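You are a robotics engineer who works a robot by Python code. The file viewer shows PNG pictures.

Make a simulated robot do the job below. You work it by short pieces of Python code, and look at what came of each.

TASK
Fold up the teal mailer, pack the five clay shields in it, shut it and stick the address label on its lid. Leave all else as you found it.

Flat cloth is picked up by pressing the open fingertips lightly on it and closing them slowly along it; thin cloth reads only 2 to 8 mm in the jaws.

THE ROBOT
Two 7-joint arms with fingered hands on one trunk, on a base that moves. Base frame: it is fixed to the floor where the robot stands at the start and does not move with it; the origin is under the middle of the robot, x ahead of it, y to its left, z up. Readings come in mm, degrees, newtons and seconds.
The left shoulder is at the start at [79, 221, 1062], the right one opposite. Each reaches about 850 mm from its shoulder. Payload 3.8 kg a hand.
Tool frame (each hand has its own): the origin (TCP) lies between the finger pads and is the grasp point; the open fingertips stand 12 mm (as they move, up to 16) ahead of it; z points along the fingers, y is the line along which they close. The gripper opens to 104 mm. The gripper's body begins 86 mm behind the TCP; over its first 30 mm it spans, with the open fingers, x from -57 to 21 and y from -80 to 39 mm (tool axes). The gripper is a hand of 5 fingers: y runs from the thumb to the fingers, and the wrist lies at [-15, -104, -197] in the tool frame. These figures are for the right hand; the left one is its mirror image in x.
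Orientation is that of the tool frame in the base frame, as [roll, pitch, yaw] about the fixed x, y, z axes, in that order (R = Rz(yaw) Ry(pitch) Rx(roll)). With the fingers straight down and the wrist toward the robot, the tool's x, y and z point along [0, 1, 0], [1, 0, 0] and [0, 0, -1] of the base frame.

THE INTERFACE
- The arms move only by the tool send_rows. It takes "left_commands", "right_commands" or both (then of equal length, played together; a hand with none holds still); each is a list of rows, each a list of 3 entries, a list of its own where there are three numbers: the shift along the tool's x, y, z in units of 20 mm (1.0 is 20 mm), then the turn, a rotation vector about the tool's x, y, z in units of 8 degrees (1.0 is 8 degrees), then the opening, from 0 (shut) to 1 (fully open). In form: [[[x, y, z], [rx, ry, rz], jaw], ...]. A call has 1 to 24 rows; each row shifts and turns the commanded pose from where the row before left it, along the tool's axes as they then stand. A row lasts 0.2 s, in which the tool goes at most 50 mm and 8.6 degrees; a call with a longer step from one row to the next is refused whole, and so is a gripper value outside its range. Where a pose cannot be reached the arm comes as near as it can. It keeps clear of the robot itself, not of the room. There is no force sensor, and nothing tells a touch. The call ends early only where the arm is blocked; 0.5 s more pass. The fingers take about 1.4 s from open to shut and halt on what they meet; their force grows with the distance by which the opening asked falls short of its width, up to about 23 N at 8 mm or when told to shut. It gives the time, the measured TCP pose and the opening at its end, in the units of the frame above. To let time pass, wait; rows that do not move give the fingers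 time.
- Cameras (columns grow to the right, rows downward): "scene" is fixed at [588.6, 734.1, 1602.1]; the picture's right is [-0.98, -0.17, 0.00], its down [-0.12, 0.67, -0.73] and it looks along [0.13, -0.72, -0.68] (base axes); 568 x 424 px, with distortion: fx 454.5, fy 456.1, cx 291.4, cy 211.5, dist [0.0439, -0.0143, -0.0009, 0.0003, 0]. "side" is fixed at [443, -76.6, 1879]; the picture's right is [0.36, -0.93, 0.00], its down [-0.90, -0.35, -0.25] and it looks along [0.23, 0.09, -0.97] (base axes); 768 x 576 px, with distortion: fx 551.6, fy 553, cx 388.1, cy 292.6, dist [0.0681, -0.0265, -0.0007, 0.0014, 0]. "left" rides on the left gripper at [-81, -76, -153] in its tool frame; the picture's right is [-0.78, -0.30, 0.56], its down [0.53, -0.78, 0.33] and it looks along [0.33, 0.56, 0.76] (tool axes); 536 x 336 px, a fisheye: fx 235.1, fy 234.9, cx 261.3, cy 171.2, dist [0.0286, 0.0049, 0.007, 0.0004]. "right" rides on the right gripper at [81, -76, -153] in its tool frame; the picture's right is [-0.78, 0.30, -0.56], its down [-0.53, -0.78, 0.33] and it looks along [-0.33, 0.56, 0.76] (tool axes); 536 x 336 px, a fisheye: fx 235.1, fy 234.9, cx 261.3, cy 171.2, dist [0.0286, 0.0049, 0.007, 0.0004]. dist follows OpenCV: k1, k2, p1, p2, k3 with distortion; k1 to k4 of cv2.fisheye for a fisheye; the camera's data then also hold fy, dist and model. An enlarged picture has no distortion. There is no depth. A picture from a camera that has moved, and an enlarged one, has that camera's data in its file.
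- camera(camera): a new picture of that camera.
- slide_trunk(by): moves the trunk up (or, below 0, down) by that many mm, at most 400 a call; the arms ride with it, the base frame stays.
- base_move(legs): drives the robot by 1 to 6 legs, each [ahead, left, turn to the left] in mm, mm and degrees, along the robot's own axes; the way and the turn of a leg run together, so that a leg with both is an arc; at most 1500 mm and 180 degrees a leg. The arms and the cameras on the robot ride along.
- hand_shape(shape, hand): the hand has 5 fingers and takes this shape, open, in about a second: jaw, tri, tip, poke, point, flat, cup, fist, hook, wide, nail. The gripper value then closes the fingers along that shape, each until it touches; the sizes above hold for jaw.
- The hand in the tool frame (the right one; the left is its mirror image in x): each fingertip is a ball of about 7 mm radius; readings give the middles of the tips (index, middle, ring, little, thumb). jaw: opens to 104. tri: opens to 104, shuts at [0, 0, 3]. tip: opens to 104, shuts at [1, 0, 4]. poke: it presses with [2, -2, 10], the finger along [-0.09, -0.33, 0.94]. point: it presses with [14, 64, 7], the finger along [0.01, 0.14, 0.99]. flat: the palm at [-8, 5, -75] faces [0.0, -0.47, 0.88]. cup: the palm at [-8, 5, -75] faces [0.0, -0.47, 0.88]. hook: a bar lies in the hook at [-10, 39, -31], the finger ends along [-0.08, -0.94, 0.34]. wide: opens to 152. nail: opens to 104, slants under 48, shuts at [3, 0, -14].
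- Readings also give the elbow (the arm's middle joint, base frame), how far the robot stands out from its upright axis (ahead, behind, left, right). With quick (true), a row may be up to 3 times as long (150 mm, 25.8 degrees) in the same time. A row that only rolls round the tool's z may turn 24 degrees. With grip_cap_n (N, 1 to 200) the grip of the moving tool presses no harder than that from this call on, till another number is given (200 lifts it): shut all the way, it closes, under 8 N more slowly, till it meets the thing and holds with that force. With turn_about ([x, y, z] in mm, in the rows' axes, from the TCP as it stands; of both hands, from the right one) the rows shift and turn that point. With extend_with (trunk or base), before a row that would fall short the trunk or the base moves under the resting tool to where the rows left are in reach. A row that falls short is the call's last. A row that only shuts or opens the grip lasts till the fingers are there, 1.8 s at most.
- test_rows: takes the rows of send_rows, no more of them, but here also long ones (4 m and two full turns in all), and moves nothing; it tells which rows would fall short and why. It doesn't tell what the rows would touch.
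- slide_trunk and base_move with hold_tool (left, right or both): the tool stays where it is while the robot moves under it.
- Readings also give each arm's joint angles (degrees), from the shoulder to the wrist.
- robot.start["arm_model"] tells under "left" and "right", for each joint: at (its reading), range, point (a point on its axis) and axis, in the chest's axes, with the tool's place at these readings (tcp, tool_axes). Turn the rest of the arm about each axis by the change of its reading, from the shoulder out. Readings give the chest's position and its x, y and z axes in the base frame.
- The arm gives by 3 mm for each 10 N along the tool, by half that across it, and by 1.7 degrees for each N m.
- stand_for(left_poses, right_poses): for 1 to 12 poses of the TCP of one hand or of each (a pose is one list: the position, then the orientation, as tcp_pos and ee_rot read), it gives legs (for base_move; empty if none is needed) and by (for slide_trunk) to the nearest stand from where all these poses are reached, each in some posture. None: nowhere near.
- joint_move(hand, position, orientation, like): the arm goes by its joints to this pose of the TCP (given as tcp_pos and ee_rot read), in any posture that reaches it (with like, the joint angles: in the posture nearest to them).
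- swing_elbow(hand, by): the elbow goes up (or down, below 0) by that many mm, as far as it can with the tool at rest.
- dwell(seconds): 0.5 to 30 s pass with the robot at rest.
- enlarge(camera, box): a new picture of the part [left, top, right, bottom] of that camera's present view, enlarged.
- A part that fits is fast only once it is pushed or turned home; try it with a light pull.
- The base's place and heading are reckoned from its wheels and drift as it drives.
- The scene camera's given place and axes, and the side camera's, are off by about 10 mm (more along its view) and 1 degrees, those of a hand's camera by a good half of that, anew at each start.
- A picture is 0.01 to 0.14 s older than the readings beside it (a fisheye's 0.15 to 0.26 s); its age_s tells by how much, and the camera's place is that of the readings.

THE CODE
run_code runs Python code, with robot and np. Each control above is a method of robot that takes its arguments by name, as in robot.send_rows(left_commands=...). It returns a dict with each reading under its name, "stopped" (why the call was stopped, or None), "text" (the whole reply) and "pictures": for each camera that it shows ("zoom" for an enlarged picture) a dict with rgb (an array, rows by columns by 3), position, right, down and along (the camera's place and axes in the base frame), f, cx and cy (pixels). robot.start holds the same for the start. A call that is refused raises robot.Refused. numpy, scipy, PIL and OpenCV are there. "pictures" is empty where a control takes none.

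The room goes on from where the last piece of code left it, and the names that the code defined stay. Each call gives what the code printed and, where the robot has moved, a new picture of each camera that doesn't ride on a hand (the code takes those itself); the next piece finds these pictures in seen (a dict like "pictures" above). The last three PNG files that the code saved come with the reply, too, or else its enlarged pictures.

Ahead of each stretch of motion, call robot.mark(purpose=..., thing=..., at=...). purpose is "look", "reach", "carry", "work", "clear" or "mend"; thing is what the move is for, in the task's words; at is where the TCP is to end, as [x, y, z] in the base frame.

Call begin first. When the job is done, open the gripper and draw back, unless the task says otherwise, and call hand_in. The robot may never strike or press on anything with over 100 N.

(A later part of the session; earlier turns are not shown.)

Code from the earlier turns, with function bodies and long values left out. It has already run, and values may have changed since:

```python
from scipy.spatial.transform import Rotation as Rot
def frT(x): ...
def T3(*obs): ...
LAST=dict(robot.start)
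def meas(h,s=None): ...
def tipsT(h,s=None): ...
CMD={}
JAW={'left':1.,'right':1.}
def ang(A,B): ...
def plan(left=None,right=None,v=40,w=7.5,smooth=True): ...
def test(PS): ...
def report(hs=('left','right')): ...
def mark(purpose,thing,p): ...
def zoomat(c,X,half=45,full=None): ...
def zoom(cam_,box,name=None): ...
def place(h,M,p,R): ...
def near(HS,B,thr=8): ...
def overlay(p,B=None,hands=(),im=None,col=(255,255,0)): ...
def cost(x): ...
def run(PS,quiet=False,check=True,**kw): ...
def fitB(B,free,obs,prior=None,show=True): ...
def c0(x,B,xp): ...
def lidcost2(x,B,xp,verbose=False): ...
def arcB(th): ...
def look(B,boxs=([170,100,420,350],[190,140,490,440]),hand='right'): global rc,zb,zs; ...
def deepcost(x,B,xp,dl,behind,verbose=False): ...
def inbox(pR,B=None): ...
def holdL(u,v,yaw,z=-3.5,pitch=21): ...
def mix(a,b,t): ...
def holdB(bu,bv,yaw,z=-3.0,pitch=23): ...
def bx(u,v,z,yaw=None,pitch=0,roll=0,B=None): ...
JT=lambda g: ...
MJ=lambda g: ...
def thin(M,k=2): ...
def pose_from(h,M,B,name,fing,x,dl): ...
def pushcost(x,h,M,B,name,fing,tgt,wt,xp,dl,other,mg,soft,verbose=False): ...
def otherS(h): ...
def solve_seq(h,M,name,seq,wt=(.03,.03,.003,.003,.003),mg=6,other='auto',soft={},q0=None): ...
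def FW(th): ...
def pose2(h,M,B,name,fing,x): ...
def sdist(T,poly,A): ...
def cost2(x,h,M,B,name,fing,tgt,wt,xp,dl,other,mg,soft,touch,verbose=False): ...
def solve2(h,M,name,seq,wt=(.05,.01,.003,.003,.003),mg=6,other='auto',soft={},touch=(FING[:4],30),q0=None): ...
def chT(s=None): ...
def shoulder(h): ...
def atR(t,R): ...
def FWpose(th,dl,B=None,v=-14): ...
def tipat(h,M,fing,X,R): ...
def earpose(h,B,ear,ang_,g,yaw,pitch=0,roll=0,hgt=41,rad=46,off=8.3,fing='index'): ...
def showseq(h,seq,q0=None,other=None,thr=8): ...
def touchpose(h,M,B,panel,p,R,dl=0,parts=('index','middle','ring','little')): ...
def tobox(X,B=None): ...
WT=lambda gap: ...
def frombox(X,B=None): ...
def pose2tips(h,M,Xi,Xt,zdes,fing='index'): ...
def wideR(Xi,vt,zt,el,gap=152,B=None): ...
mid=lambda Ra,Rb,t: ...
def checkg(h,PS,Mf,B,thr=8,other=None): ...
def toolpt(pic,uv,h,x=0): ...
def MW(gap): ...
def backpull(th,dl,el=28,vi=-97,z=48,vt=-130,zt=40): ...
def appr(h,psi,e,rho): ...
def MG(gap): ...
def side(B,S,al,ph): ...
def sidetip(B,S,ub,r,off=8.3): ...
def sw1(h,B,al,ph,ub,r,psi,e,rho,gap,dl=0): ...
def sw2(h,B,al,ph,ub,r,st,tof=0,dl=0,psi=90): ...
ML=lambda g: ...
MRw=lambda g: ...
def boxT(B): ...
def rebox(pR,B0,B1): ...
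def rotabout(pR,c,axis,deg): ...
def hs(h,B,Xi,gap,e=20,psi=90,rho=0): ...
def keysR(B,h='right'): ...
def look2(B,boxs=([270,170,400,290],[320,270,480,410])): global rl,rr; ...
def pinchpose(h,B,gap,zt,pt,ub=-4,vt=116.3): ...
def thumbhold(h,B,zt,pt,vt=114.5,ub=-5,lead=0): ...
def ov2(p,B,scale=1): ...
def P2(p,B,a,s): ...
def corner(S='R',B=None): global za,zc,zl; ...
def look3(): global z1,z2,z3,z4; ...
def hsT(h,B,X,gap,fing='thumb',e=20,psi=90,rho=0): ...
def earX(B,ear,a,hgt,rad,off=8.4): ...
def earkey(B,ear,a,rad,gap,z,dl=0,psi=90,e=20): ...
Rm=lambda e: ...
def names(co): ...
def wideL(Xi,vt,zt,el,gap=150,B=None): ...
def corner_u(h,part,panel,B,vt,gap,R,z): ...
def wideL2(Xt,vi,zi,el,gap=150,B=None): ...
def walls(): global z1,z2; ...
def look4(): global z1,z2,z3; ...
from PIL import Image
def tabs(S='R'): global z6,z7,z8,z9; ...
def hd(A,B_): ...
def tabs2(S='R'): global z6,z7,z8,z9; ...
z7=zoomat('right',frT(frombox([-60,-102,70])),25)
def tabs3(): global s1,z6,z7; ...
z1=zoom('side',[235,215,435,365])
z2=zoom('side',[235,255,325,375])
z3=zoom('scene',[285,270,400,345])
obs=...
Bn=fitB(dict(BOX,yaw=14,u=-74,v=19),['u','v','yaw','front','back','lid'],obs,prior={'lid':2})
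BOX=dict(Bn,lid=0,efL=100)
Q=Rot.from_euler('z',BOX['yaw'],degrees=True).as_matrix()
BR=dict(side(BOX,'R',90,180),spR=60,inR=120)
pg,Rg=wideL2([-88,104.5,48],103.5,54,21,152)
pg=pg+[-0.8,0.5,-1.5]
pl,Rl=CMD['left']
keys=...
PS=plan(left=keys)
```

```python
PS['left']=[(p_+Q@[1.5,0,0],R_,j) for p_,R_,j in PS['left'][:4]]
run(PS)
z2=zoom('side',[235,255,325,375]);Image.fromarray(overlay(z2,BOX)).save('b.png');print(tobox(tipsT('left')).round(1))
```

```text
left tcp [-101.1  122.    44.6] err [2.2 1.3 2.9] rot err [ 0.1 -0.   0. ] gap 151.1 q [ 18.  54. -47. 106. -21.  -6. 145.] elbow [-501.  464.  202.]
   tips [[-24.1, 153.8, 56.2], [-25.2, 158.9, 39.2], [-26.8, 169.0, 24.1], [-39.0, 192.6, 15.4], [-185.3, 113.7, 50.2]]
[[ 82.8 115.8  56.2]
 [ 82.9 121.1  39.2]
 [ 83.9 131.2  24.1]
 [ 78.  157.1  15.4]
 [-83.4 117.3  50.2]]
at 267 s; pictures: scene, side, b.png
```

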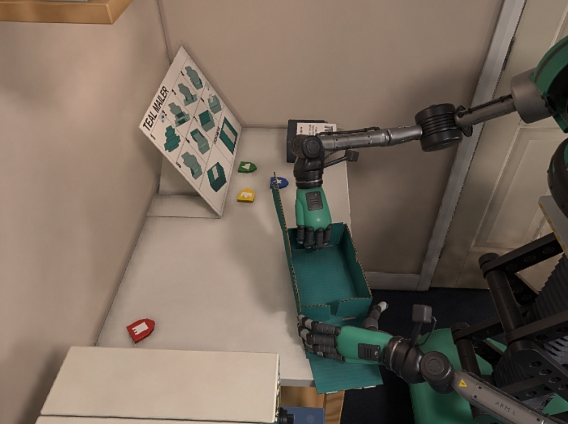

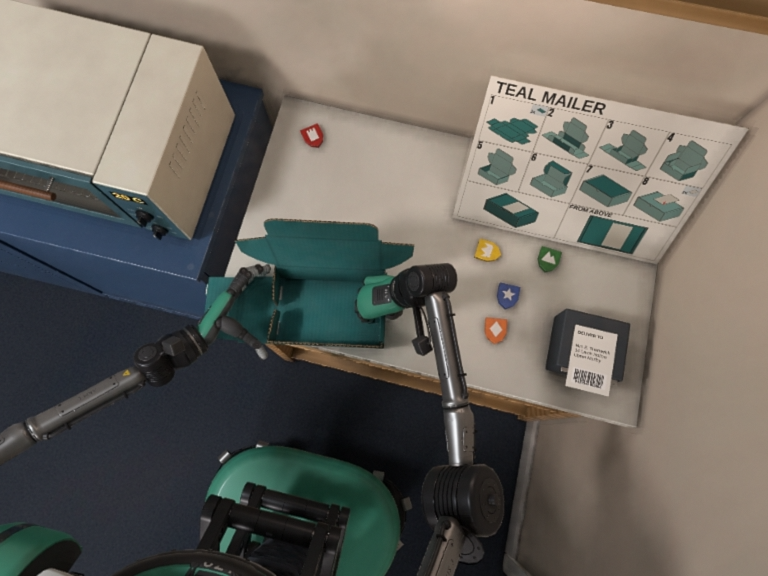

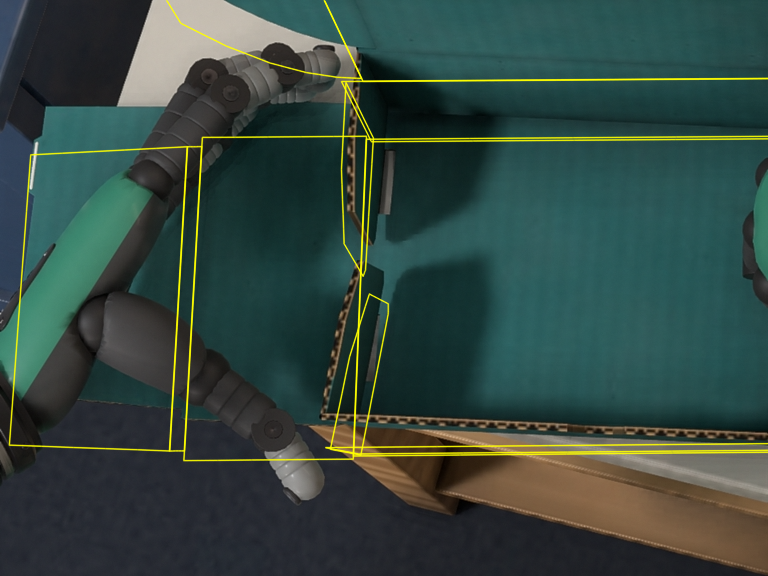

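```python
z1=zoom('side',[235,215,435,365])
obs=[(z2,'front',-133.2,106,324,416),(z2,'inL',61,247.5,46,107),(z2,'back',133.5,106,356,48),(z2,'outL',-68,176.5,170,415)]
Bn=fitB(dict(BOX,yaw=11,u=-69,v=21),['u','v','yaw','front','back'],obs,prior={'front':1,'back':1,'v':2})
Image.fromarray(overlay(z1,Bn)).save('a.png');Image.fromarray(overlay(z2,Bn)).save('b.png');print(tobox(tipsT('left'),Bn).round(1),tobox(tipsT('right'),Bn).round(1))
```

```text
{'u': -68.0, 'v': 21.7, 'yaw': 11.2, 'front': 83.3, 'back': 84.6} res [-2.  -0.2  0.1 -0.4 -0.  -0.2  4.3  1.4]
[[ 68.8 121.   56.2]
 [ 68.6 126.2  39.2]
 [ 69.1 136.4  24.1]
 [ 61.6 161.9  15.4]
 [-97.2 113.   50.2]] [[ -15.4  -94.6   23.9]
 [   0.8  -93.1   24.2]
 [  18.8  -94.7   28.3]
 [  33.9  -90.    40.2]
 [  -6.7 -117.4   28.8]]
at 267 s; pictures: a.png, b.png
```

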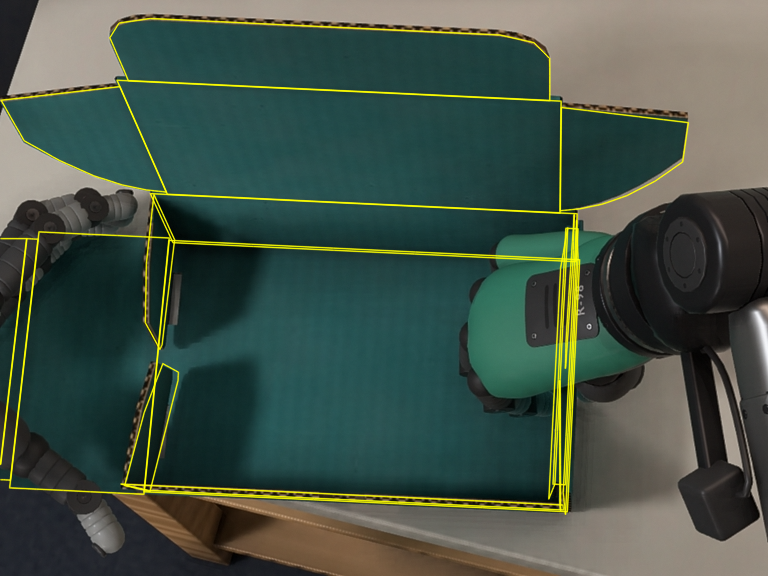

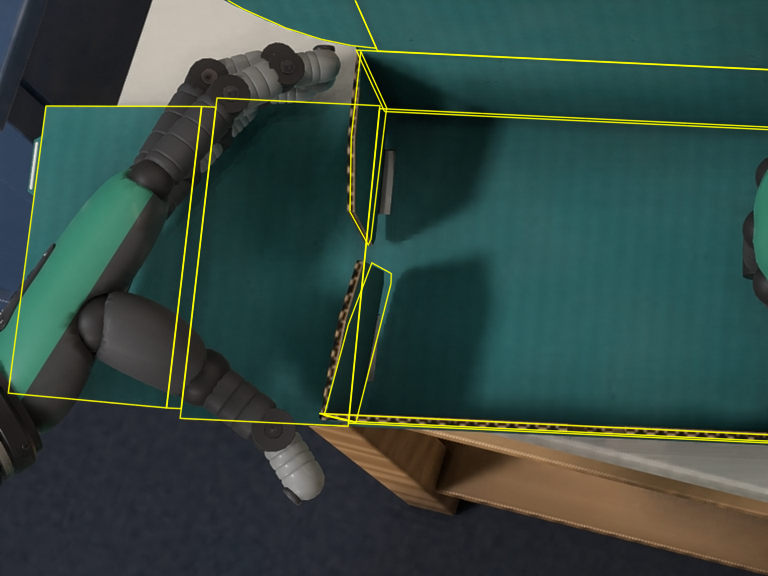

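```python
BOX=dict(Bn,lid=0,efL=95);Q=Rot.from_euler('z',BOX['yaw'],degrees=True).as_matrix();BR=dict(side(BOX,'R',90,180),spR=60,inR=120)
pg,Rg=wideL2([-85.5,103,48],103.5,54,21,152);pg=pg+[-1.2,0,-2.0]
pl,Rl=CMD['left']
keys=[(pg+Q@[0,13,0],Rg,1.0,9),(pg+Q@[0,6,0],Rg,1.0,7),(pg,Rg,1.0,4)]
PS=plan(left=keys);run(PS)
z2=zoom('side',[235,255,325,375]);Image.fromarray(overlay(z2,BOX)).save('b.png');print(tobox(tipsT('left')).round(1))
z3=zoom('scene',[285,270,400,345]);Image.fromarray(z3['rgb']).resize((1136,848),Image.LANCZOS).save('c.png')
```

```text
left tcp [-87.6 110.2  42.5] err [ 0.3 -0.7  1.3] rot err [-0.   0.2 -0.1] gap 151.2 q [ 26.  53. -53. 102. -18.  -3. 145.] elbow [-476.  465.  206.]
   tips [[-8.8, 139.2, 53.6], [-10.0, 143.3, 36.8], [-11.0, 153.4, 21.6], [-22.1, 177.5, 12.9], [-172.9, 106.3, 48.7]]
[[ 80.9 103.7  53.6]
 [ 80.6 107.9  36.8]
 [ 81.4 118.1  21.6]
 [ 75.3 143.9  12.9]
 [-86.5 103.3  48.7]]
at 268 s; pictures: scene, side, b.png, c.png
```

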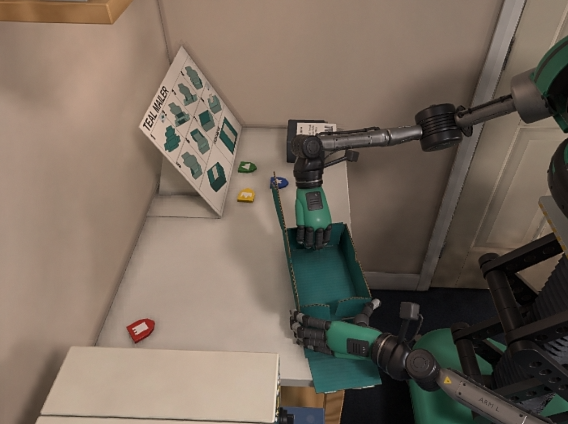

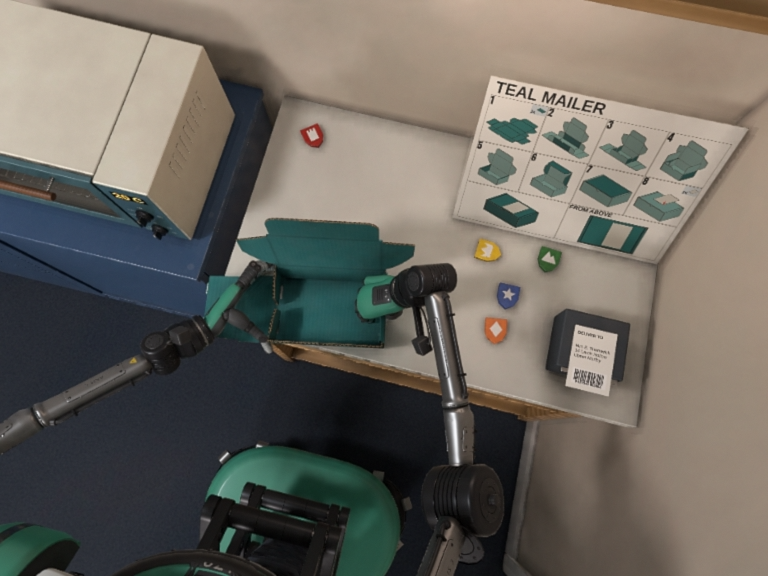

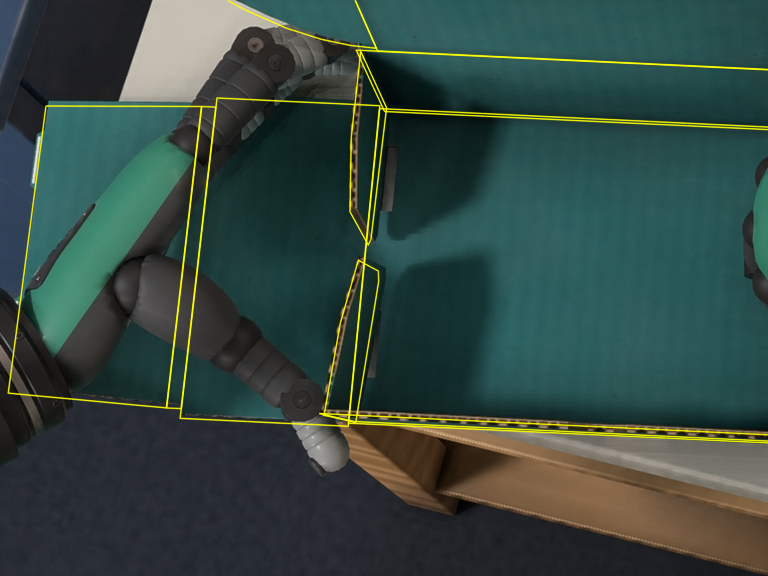

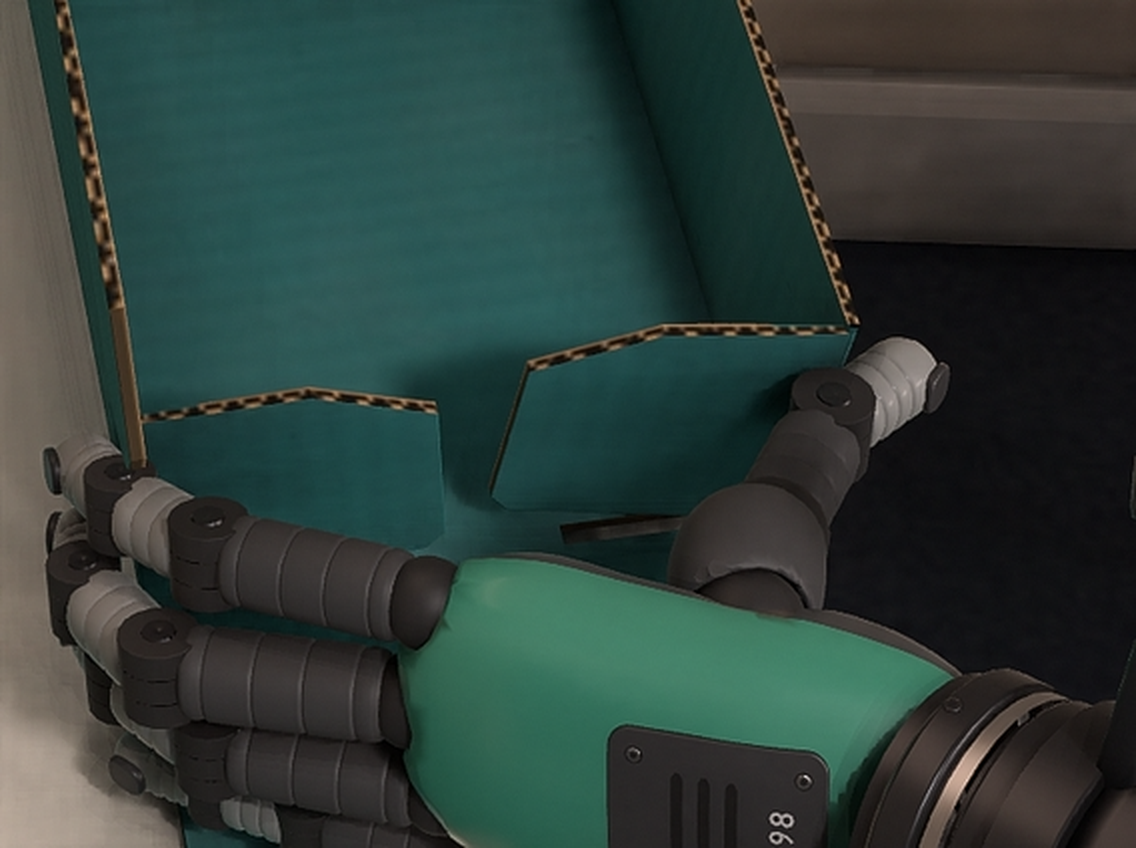

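```python
pl,Rl=CMD['left']
PS={'left':[(pl+Q@[0,d,0],Rl,g/152) for d,g in ((0.3,146),(1,140),(1.8,134),(2.5,130),(3,130),(3,130))]}
run(PS)
z2=zoom('side',[235,255,325,375]);print(tobox(tipsT('left')).round(1));report(['right'])
z1=zoom('side',[235,215,435,365]);Image.fromarray(overlay(z1,dict(BOX,front=90,back=90))).save('a.png');Image.fromarray(z2['rgb']).save('b.png')
z6=zoomat('left',frT(frombox([0,-100,8])),42);Image.fromarray(z6['rgb']).resize((900,900),Image.LANCZOS).save('c.png')
```

```text
left tcp [-86.5 113.8  42.6] err [ 2.  -0.1  1.4] rot err [-0.   0.2 -0.2] gap 146.7 q [ 26.  53. -53. 102. -18.  -2. 145.] elbow [-478.  466.  212.]
   tips [[-11.0, 138.7, 52.8], [-12.1, 144.2, 35.8], [-16.6, 147.0, 20.4], [-26.7, 168.8, 11.9], [-166.0, 109.1, 47.8]]
[[ 78.7 103.7  52.8]
 [ 78.6 109.2  35.8]
 [ 74.7 112.9  20.4]
 [ 69.1 136.2  11.9]
 [-79.2 104.8  47.8]]
right tcp [-55.6 -84.4  29.3] err [-1.1  0.5 -0.3] rot err [ 0.  -0.1  0.1] gap 12.8 q [ 55.  19. -40.  65.  69. -92. -78.] elbow [-328. -273.  218.]
   tips [[-62.8, -73.4, 23.7], [-48.7, -71.5, 24.9], [-31.0, -67.5, 28.3], [-17.1, -60.0, 40.3], [-51.9, -95.0, 29.1]]
at 270 s; pictures: scene, side, a.png, b.png, c.png
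```

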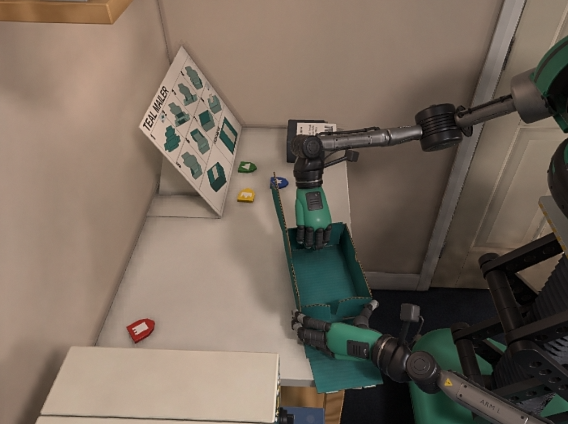

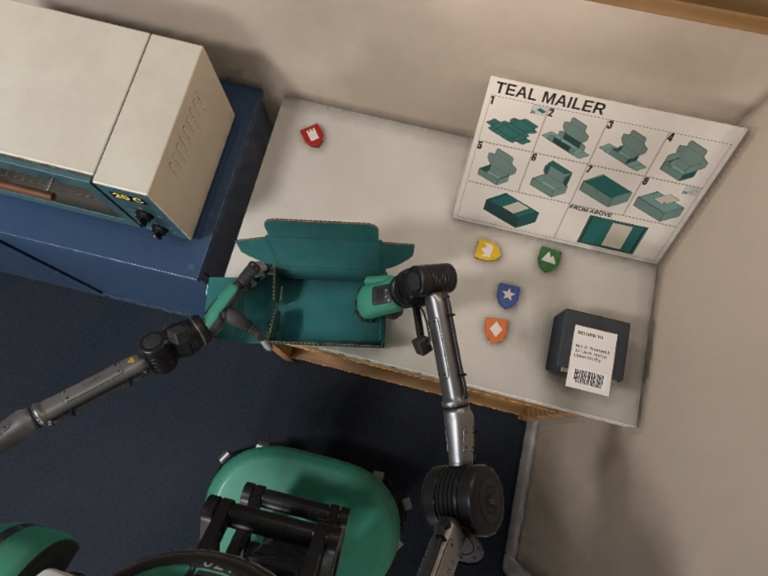

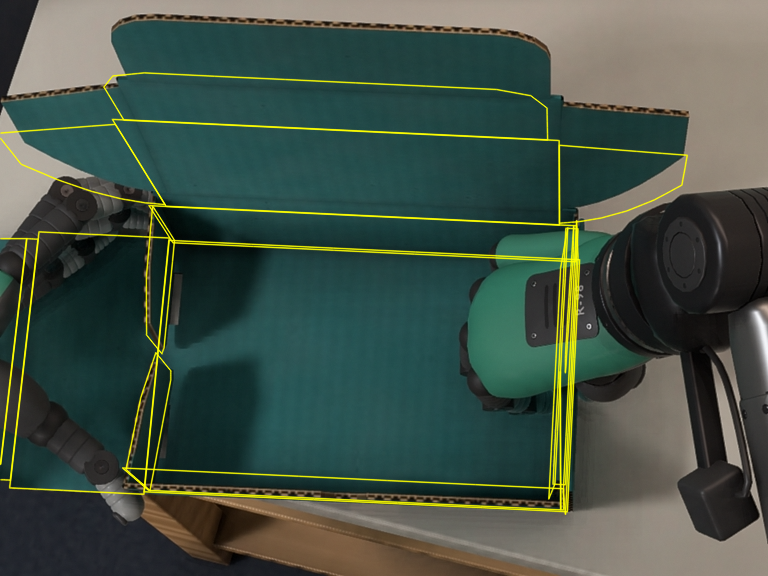

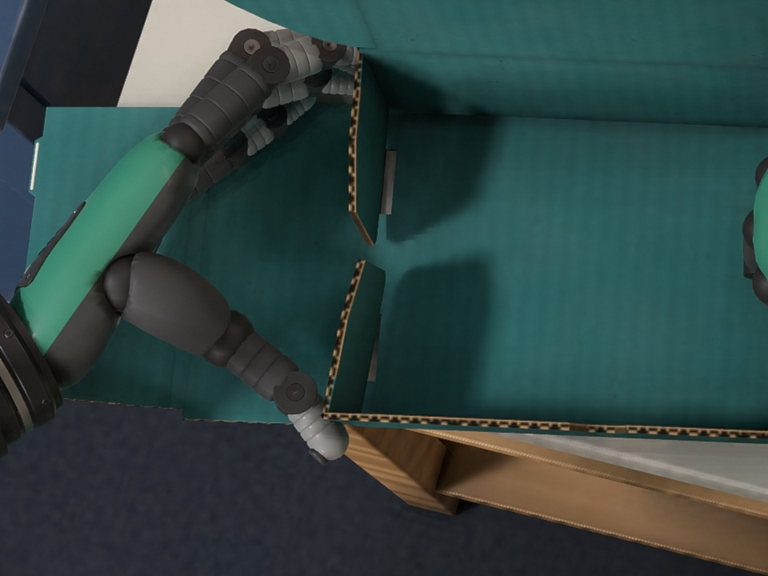

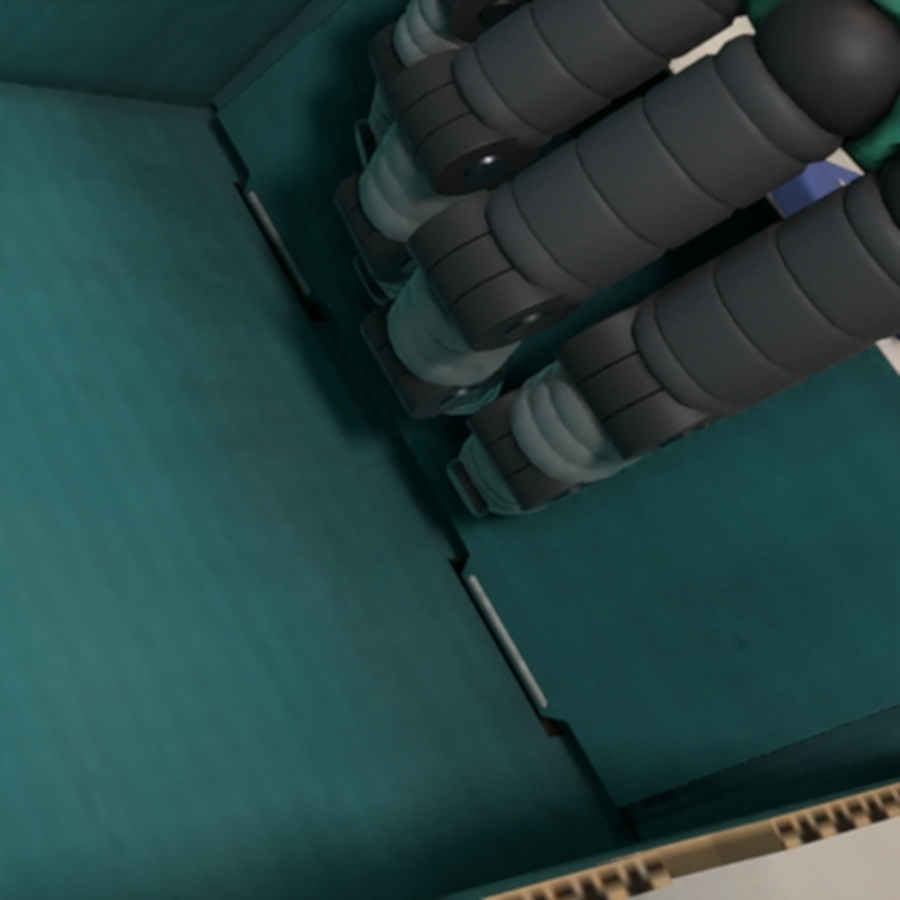

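```python
pl,Rl=CMD['left'];p,R=CMD['right']
PS={'left':[(pl+Q@[0,-d,0],Rl,122/152) for d in (0.4,0.8,1.2,1.2,1.2)],'right':[(p+Q@[0,1.5,0],R,17/152)]*5}
run(PS)
def look5():
    global z1,z2,z6
    z2=zoom('side',[235,255,325,375]);print(tobox(tipsT('left')).round(1),tobox(tipsT('right')).round(1))
    z1=zoom('side',[235,215,435,365]);Image.fromarray(overlay(z1,dict(BOX,front=90,back=90))).save('a.png');Image.fromarray(z2['rgb']).save('b.png')
    z6=zoomat('left',frT(frombox([0,-100,8])),42);Image.fromarray(z6['rgb']).resize((800,800),Image.LANCZOS).save('c.png')
look5()
```

```text
left tcp [-88.7 113.7  42.9] err [-0.5  1.   1.7] rot err [ 0.   0.1 -0.1] gap 145.4 q [ 26.  53. -53. 102. -18.  -2. 145.] elbow [-478.  466.  212.]
   tips [[-15.1, 137.4, 52.5], [-15.4, 143.3, 36.3], [-19.9, 147.5, 21.4], [-29.2, 169.5, 12.5], [-167.9, 107.4, 47.2]]
right tcp [-55.4 -82.3  28.2] err [-0.6  1.1 -1.4] rot err [ 0.1 -0.1  0.1] gap 17.3 q [ 55.  19. -40.  65.  69. -92. -77.] elbow [-328. -274.  217.]
   tips [[-65.1, -69.3, 22.4], [-48.6, -66.0, 23.0], [-32.8, -63.2, 26.2], [-17.4, -57.1, 38.1], [-50.1, -95.6, 28.3]]
[[ 74.3 103.2  52.5]
 [ 75.2 109.   36.3]
 [ 71.6 114.   21.4]
 [ 66.8 137.4  12.5]
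 [-81.4 103.4  47.2]] [[ -14.9  -89.9   22.4]
 [   2.   -89.9   23. ]
 [  18.   -90.1   26.2]
 [  34.3  -87.1   38.1]
 [  -5.2 -118.6   28.3]]
at 271 s; pictures: scene, side, a.png, b.png, c.png
```

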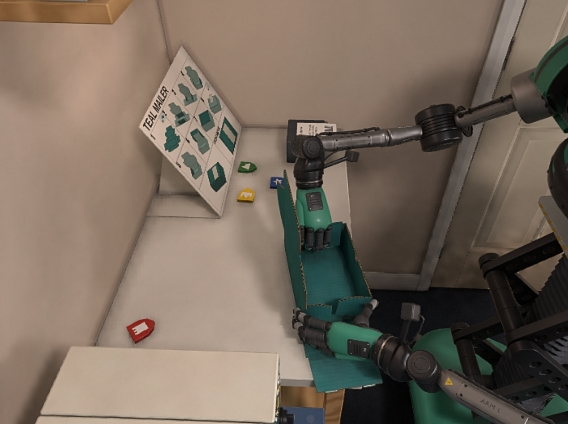

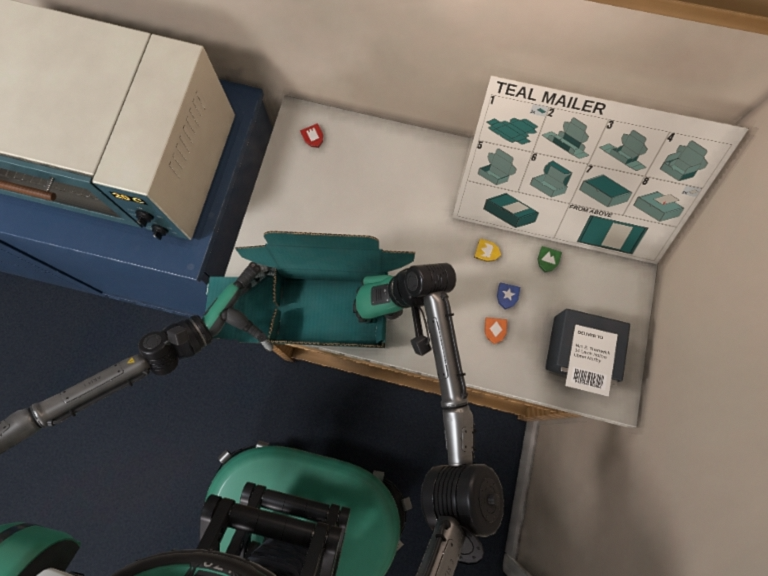

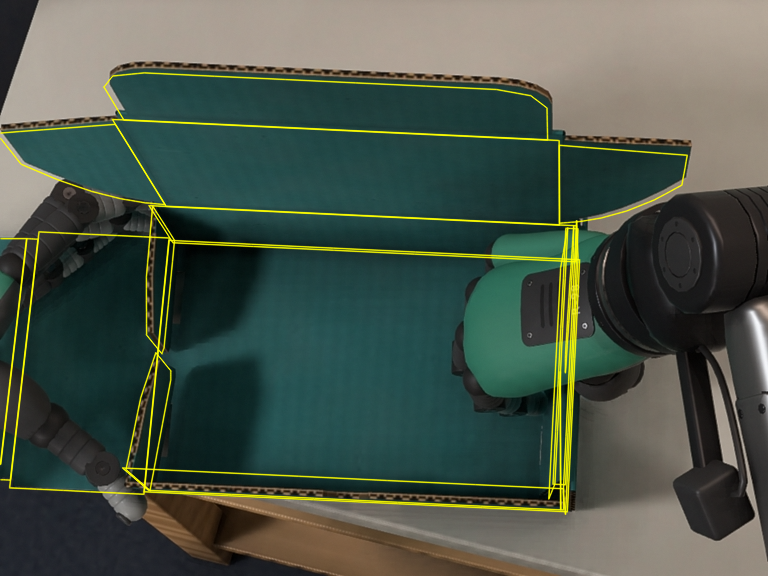

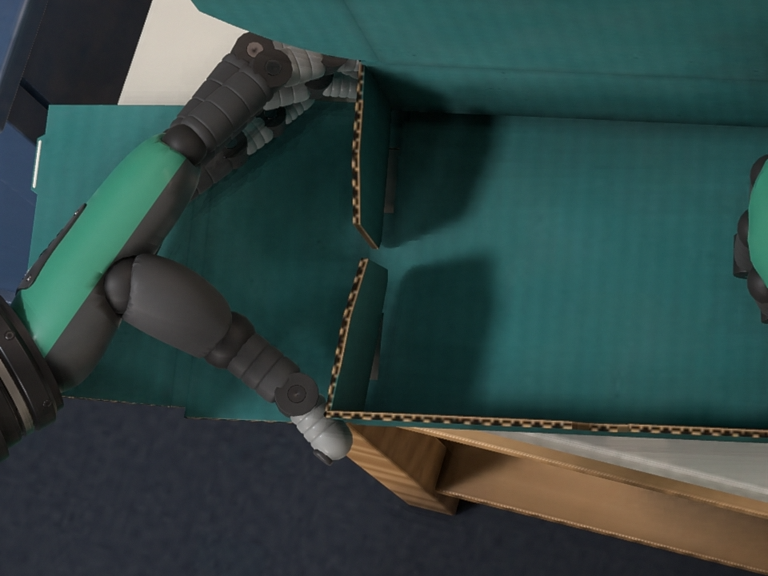

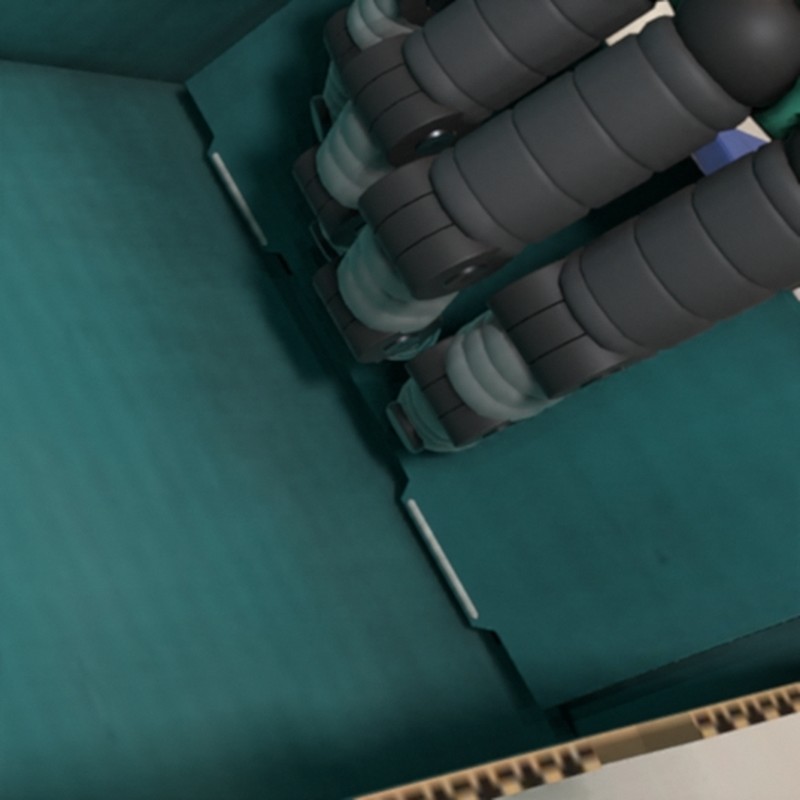

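```python
pl,Rl=CMD['left'];p,R=CMD['right']
PS={'right':[(p+Q@[0,-0.5*min(i,3),0],R,g/152) for i,g in enumerate((11,5,2,2,2,2),1)]}
run(PS,grip_cap_n=11)
look5()
```

```text
right tcp [-54.  -83.9  28.2] err [ 0.6  1.  -1.4] rot err [0.  0.  0.2] gap 13.2 q [ 55.  19. -40.  64.  69. -92. -78.] elbow [-328. -274.  217.]
   tips [[-60.4, -74.8, 23.4], [-46.8, -71.0, 24.2], [-28.8, -68.3, 26.8], [-15.2, -61.4, 38.7], [-50.6, -92.9, 28.8]]
[[ 74.6 103.2  52.2]
 [ 75.4 109.   36. ]
 [ 71.8 114.   21.1]
 [ 67.  137.5  12.2]
 [-81.2 103.5  46.9]] [[ -11.3  -96.2   23.4]
 [   2.8  -95.1   24.2]
 [  21.   -96.    26.8]
 [  35.7  -91.8   38.7]
 [  -5.2 -115.9   28.8]]
at 273 s; pictures: scene, side, a.png, b.png, c.png
```

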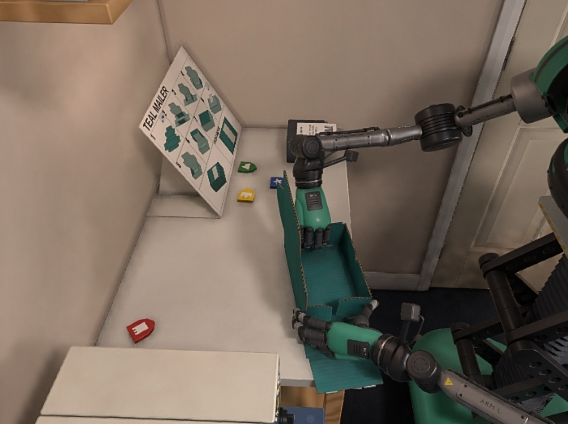

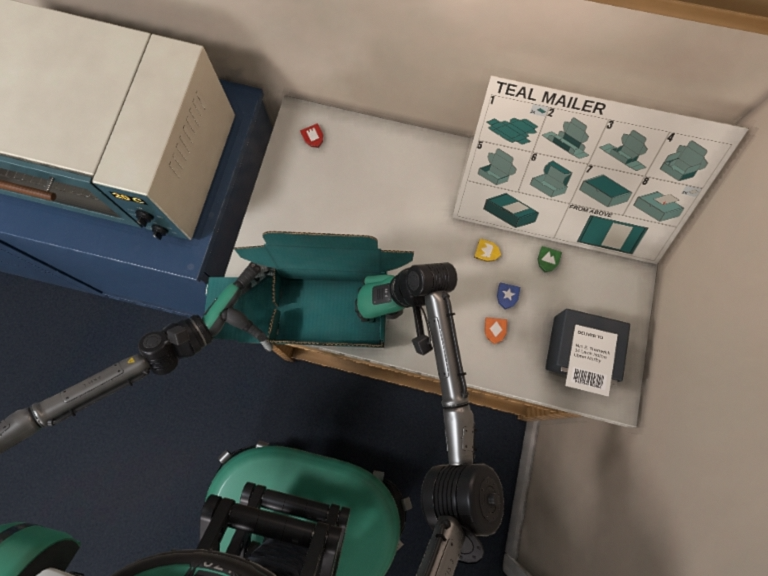

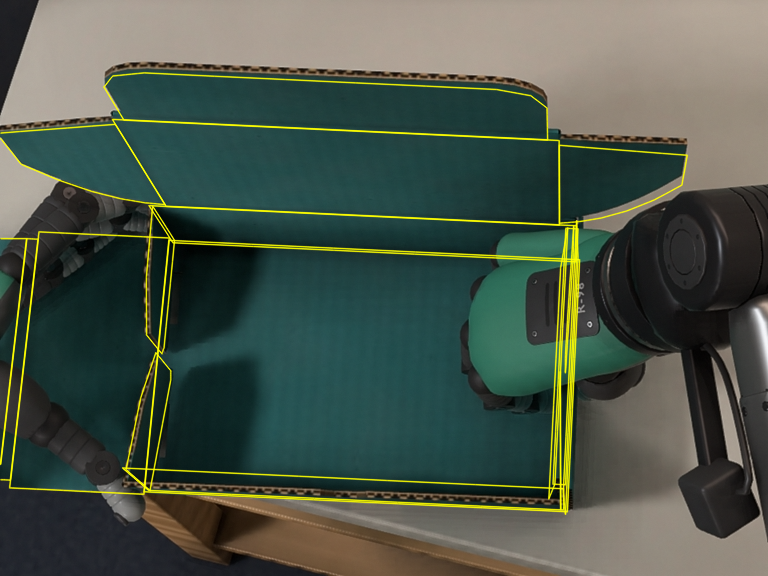

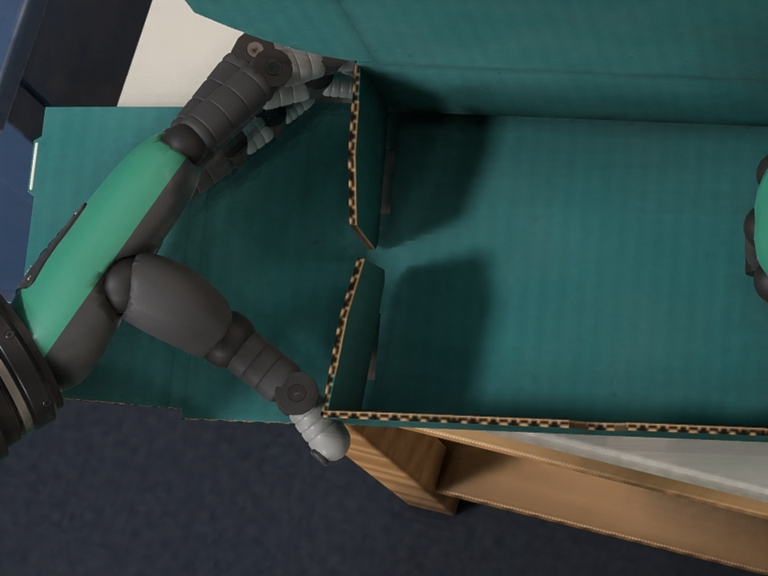

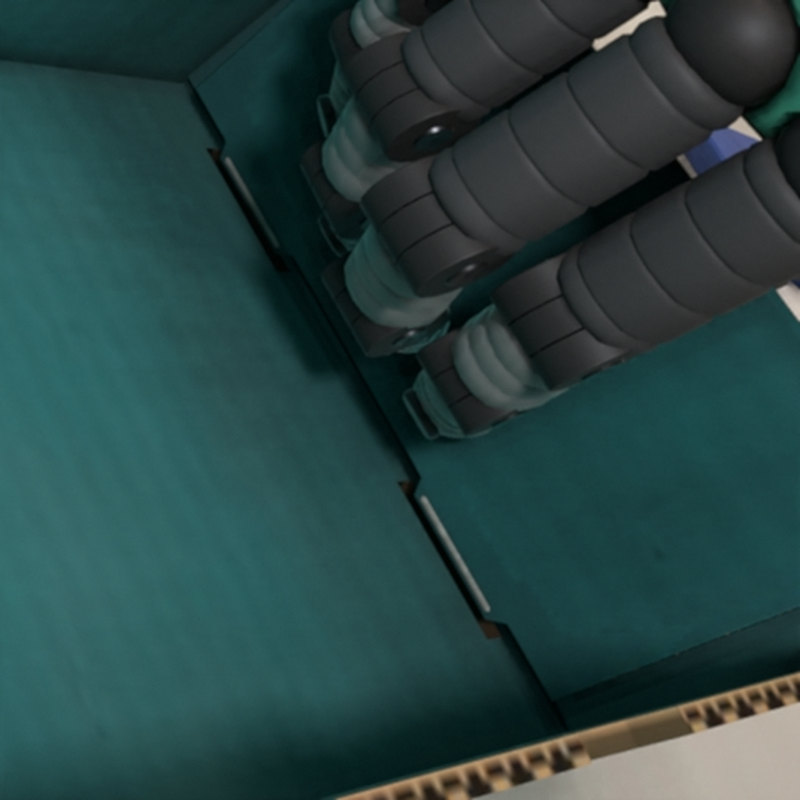

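```python
BR=dict(BR,back=89);HRt=place('right',MG(10),*meas('right'))
p0,R0=CMD['left'];gp=28;Rp=appr('left',BOX['yaw']-17,40,78)
pp,_=tipat('left',MG(gp),'index',frombox([-59,-101,85]),Rp)
keys=[(p0+Q@[0,2,0],R0,1.0,2),(p0+Q@[0,10,0],R0,1.0,14),(p0+Q@[-4,24,3],R0,1.0,25),(p0+Q@[-42,33,22],mid(R0,Rp,.08),.85,35),(frombox([-85,70,108]),mid(R0,Rp,.42),.6,45),(frombox([-88,-40,106]),mid(R0,Rp,.82),gp/152,45),(pp+Q@[-6,4,16],Rp,gp/152,35),(pp,Rp,gp/152,14)]
PS=plan(left=keys)
checkg('left',{'left':PS['left'][1:]},MRw,BR,10,HRt);test(PS)
mark('reach','top of the right double wall',pp)
run(PS,grip_cap_n=200);report(['right'])
print(tobox(tipsT('left')).round(1));tabs3()
z1=zoom('side',[235,215,435,365]);Image.fromarray(overlay(z1,dict(BOX,back=89))).save('c.png')
```

```text
left 14 rows {'thumb/front': (0.5, 0), 'thumb/efL': (1.3, 0), 'little/outL': (3.1, 0), 'index/spR': (4.3, 13), 'index/inR': (4.3, 13), 'little/table': (4.4, 0), 'index/back': (4.5, 0), 'index/ebL': (5.2, 0), 'middle/back': (7.2, 0), 'little/spL': (7.8, 1), 'middle/ebL': (7.9, 0), 'index/wingL': (8.7, 0), 'index/outR': (8.7, 13), 'little/inL': (9.4, 1), 'thumb/efR': (9.5, 13), 'other': (17.6, 13)}
left 15 rows: every row is in reach
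left fingertips at the last pose, as now bent (base frame): [[631.0, 0.0, 938.0], [629.0, 17.0, 935.0], [625.0, 31.0, 929.0], [605.0, 46.0, 936.0], [532.0, -29.0, 820.0]]
left tcp [-121.4  -87.5   70.3] err [ 1.6 -1.9 -0.5] rot err [ 0.1 -0.  -0.1] gap 26.6 q [ 31.   6. -76.  93. -60. -78.  94.] elbow [-429.  243.  122.]
   tips [[-106.6, -91.3, 82.1], [-106.3, -73.8, 81.5], [-109.0, -58.5, 81.1], [-118.0, -40.9, 88.4], [-131.3, -90.6, 55.8]]
right tcp [-54.7 -84.   28.7] err [-0.2  0.9 -0.9] rot err [0.1 0.  0.1] gap 10.2 q [ 55.  18. -40.  64.  69. -92. -78.] elbow [-329. -268.  217.]
   tips [[-62.8, -75.1, 23.6], [-46.0, -70.6, 25.7], [-30.7, -68.0, 27.2], [-16.2, -63.3, 39.3], [-51.5, -92.3, 27.5]]
[[ -59.8 -103.3   82.1]
 [ -56.1  -86.3   81.5]
 [ -55.8  -70.7   81.1]
 [ -61.2  -51.7   88.4]
 [ -83.9  -97.9   55.8]]
at 276 s; pictures: scene, side, a.png, b.png, c.png
```

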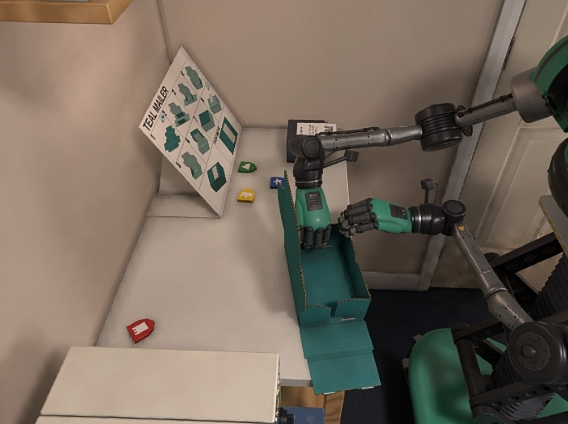

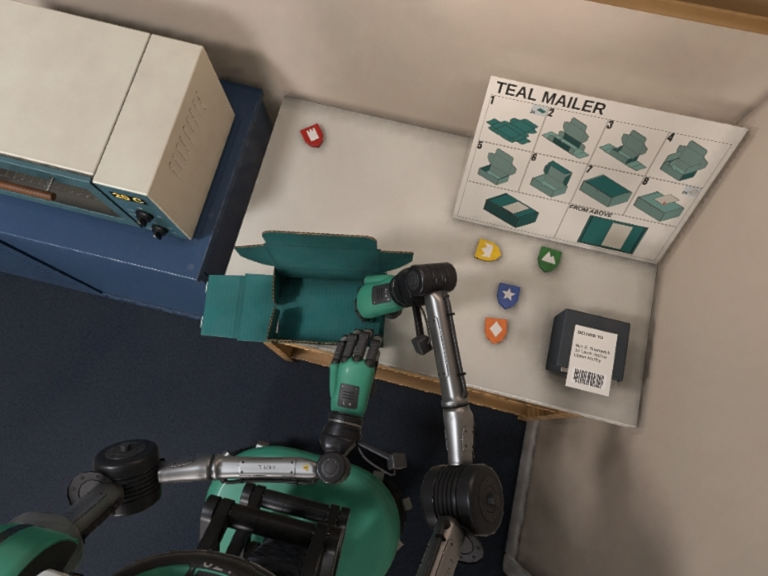

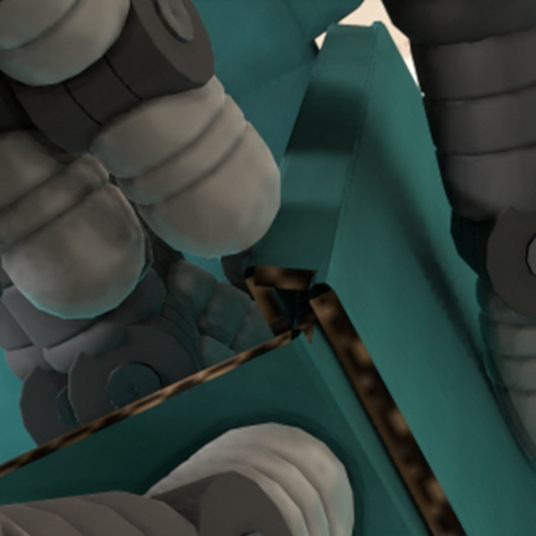

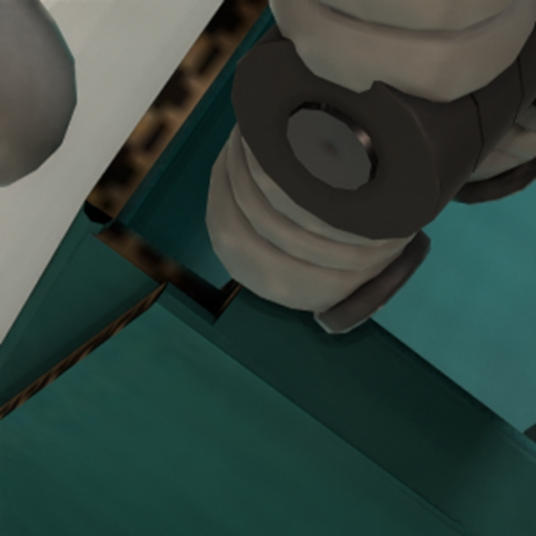

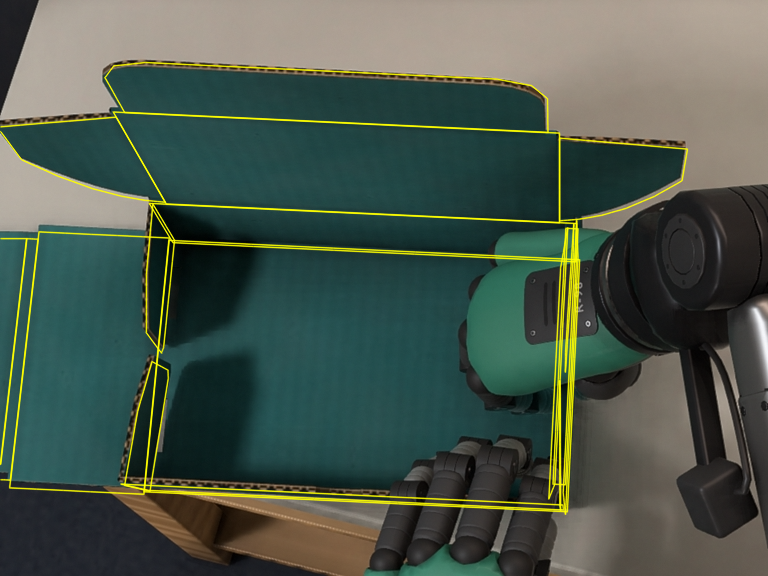

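```python
for n,a,b in [('B',(315,271),(215,324)),('outer top corner',(331,293),(159,300)),('front top corner',(295,339),(83,204))]:
    X,e=T3((z6,*a),(z7,*b));print(n,tobox(X).round(1),np.round(e,1))
print(tobox(tipsT('left'))[[0,4]],tobox(tipsT('right')))
```

```text
B [[ -61.2 -106.8   68.4]] [0.4 0.4]
outer top corner [[ -65.3 -107.6   67. ]] [0. 0.]
front top corner [[ -73.5 -104.6   66.6]] [0.3 0.3]
[[ -59.8 -103.3   82.1]
 [ -83.9  -97.9   55.8]] [[ -13.7  -96.    23.6]
 [   3.7  -94.8   25.7]
 [  19.2  -95.2   27.2]
 [  34.3  -93.5   39.3]
 [  -6.  -115.1   27.5]]
at 276 s; pictures: none, as the robot has not moved
```

```python
pl,Rl=CMD['left'];jl=JAW['left']
PS={'left':[(pl+Q@[d,1.2*min(1,d/6),0],Rl,jl) for d in (4,8,11,14)]}
mark('work','front wall of the mailer',PS['left'][-1][0])
run(PS);report(['right'])
print(tobox(tipsT('left')).round(1));tabs3()
z1=zoom('side',[235,215,435,365]);Image.fromarray(overlay(z1,dict(BOX,back=89))).save('c.png')
```

```text
left tcp [-110.8  -82.    71.7] err [-1.3 -0.3  0.9] rot err [-0.   0.4 -0. ] gap 29.6 q [ 32.   6. -76.  93. -58. -78.  95.] elbow [-421.  250.  123.]
   tips [[-93.9, -85.3, 84.9], [-95.6, -68.9, 83.2], [-98.2, -52.9, 82.4], [-107.2, -35.3, 89.7], [-124.4, -86.8, 52.3]]
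right tcp [-54.  -84.5  28.1] err [ 0.5  0.4 -1.5] rot err [ 0.  -0.1  0.2] gap 10.1 q [ 55.  18. -40.  64.  69. -92. -78.] elbow [-329. -270.  220.]
   tips [[-62.1, -75.6, 23.0], [-45.4, -71.0, 25.1], [-29.4, -68.1, 26.1], [-15.6, -63.7, 38.8], [-49.6, -93.4, 27.5]]
[[ -46.2 -100.    84.9]
 [ -44.7  -83.6   83.2]
 [ -44.2  -67.4   82.4]
 [ -49.6  -48.4   89.7]
 [ -76.5  -95.5   52.3]]
at 278 s; pictures: scene, side, a.png, b.png, c.png
```

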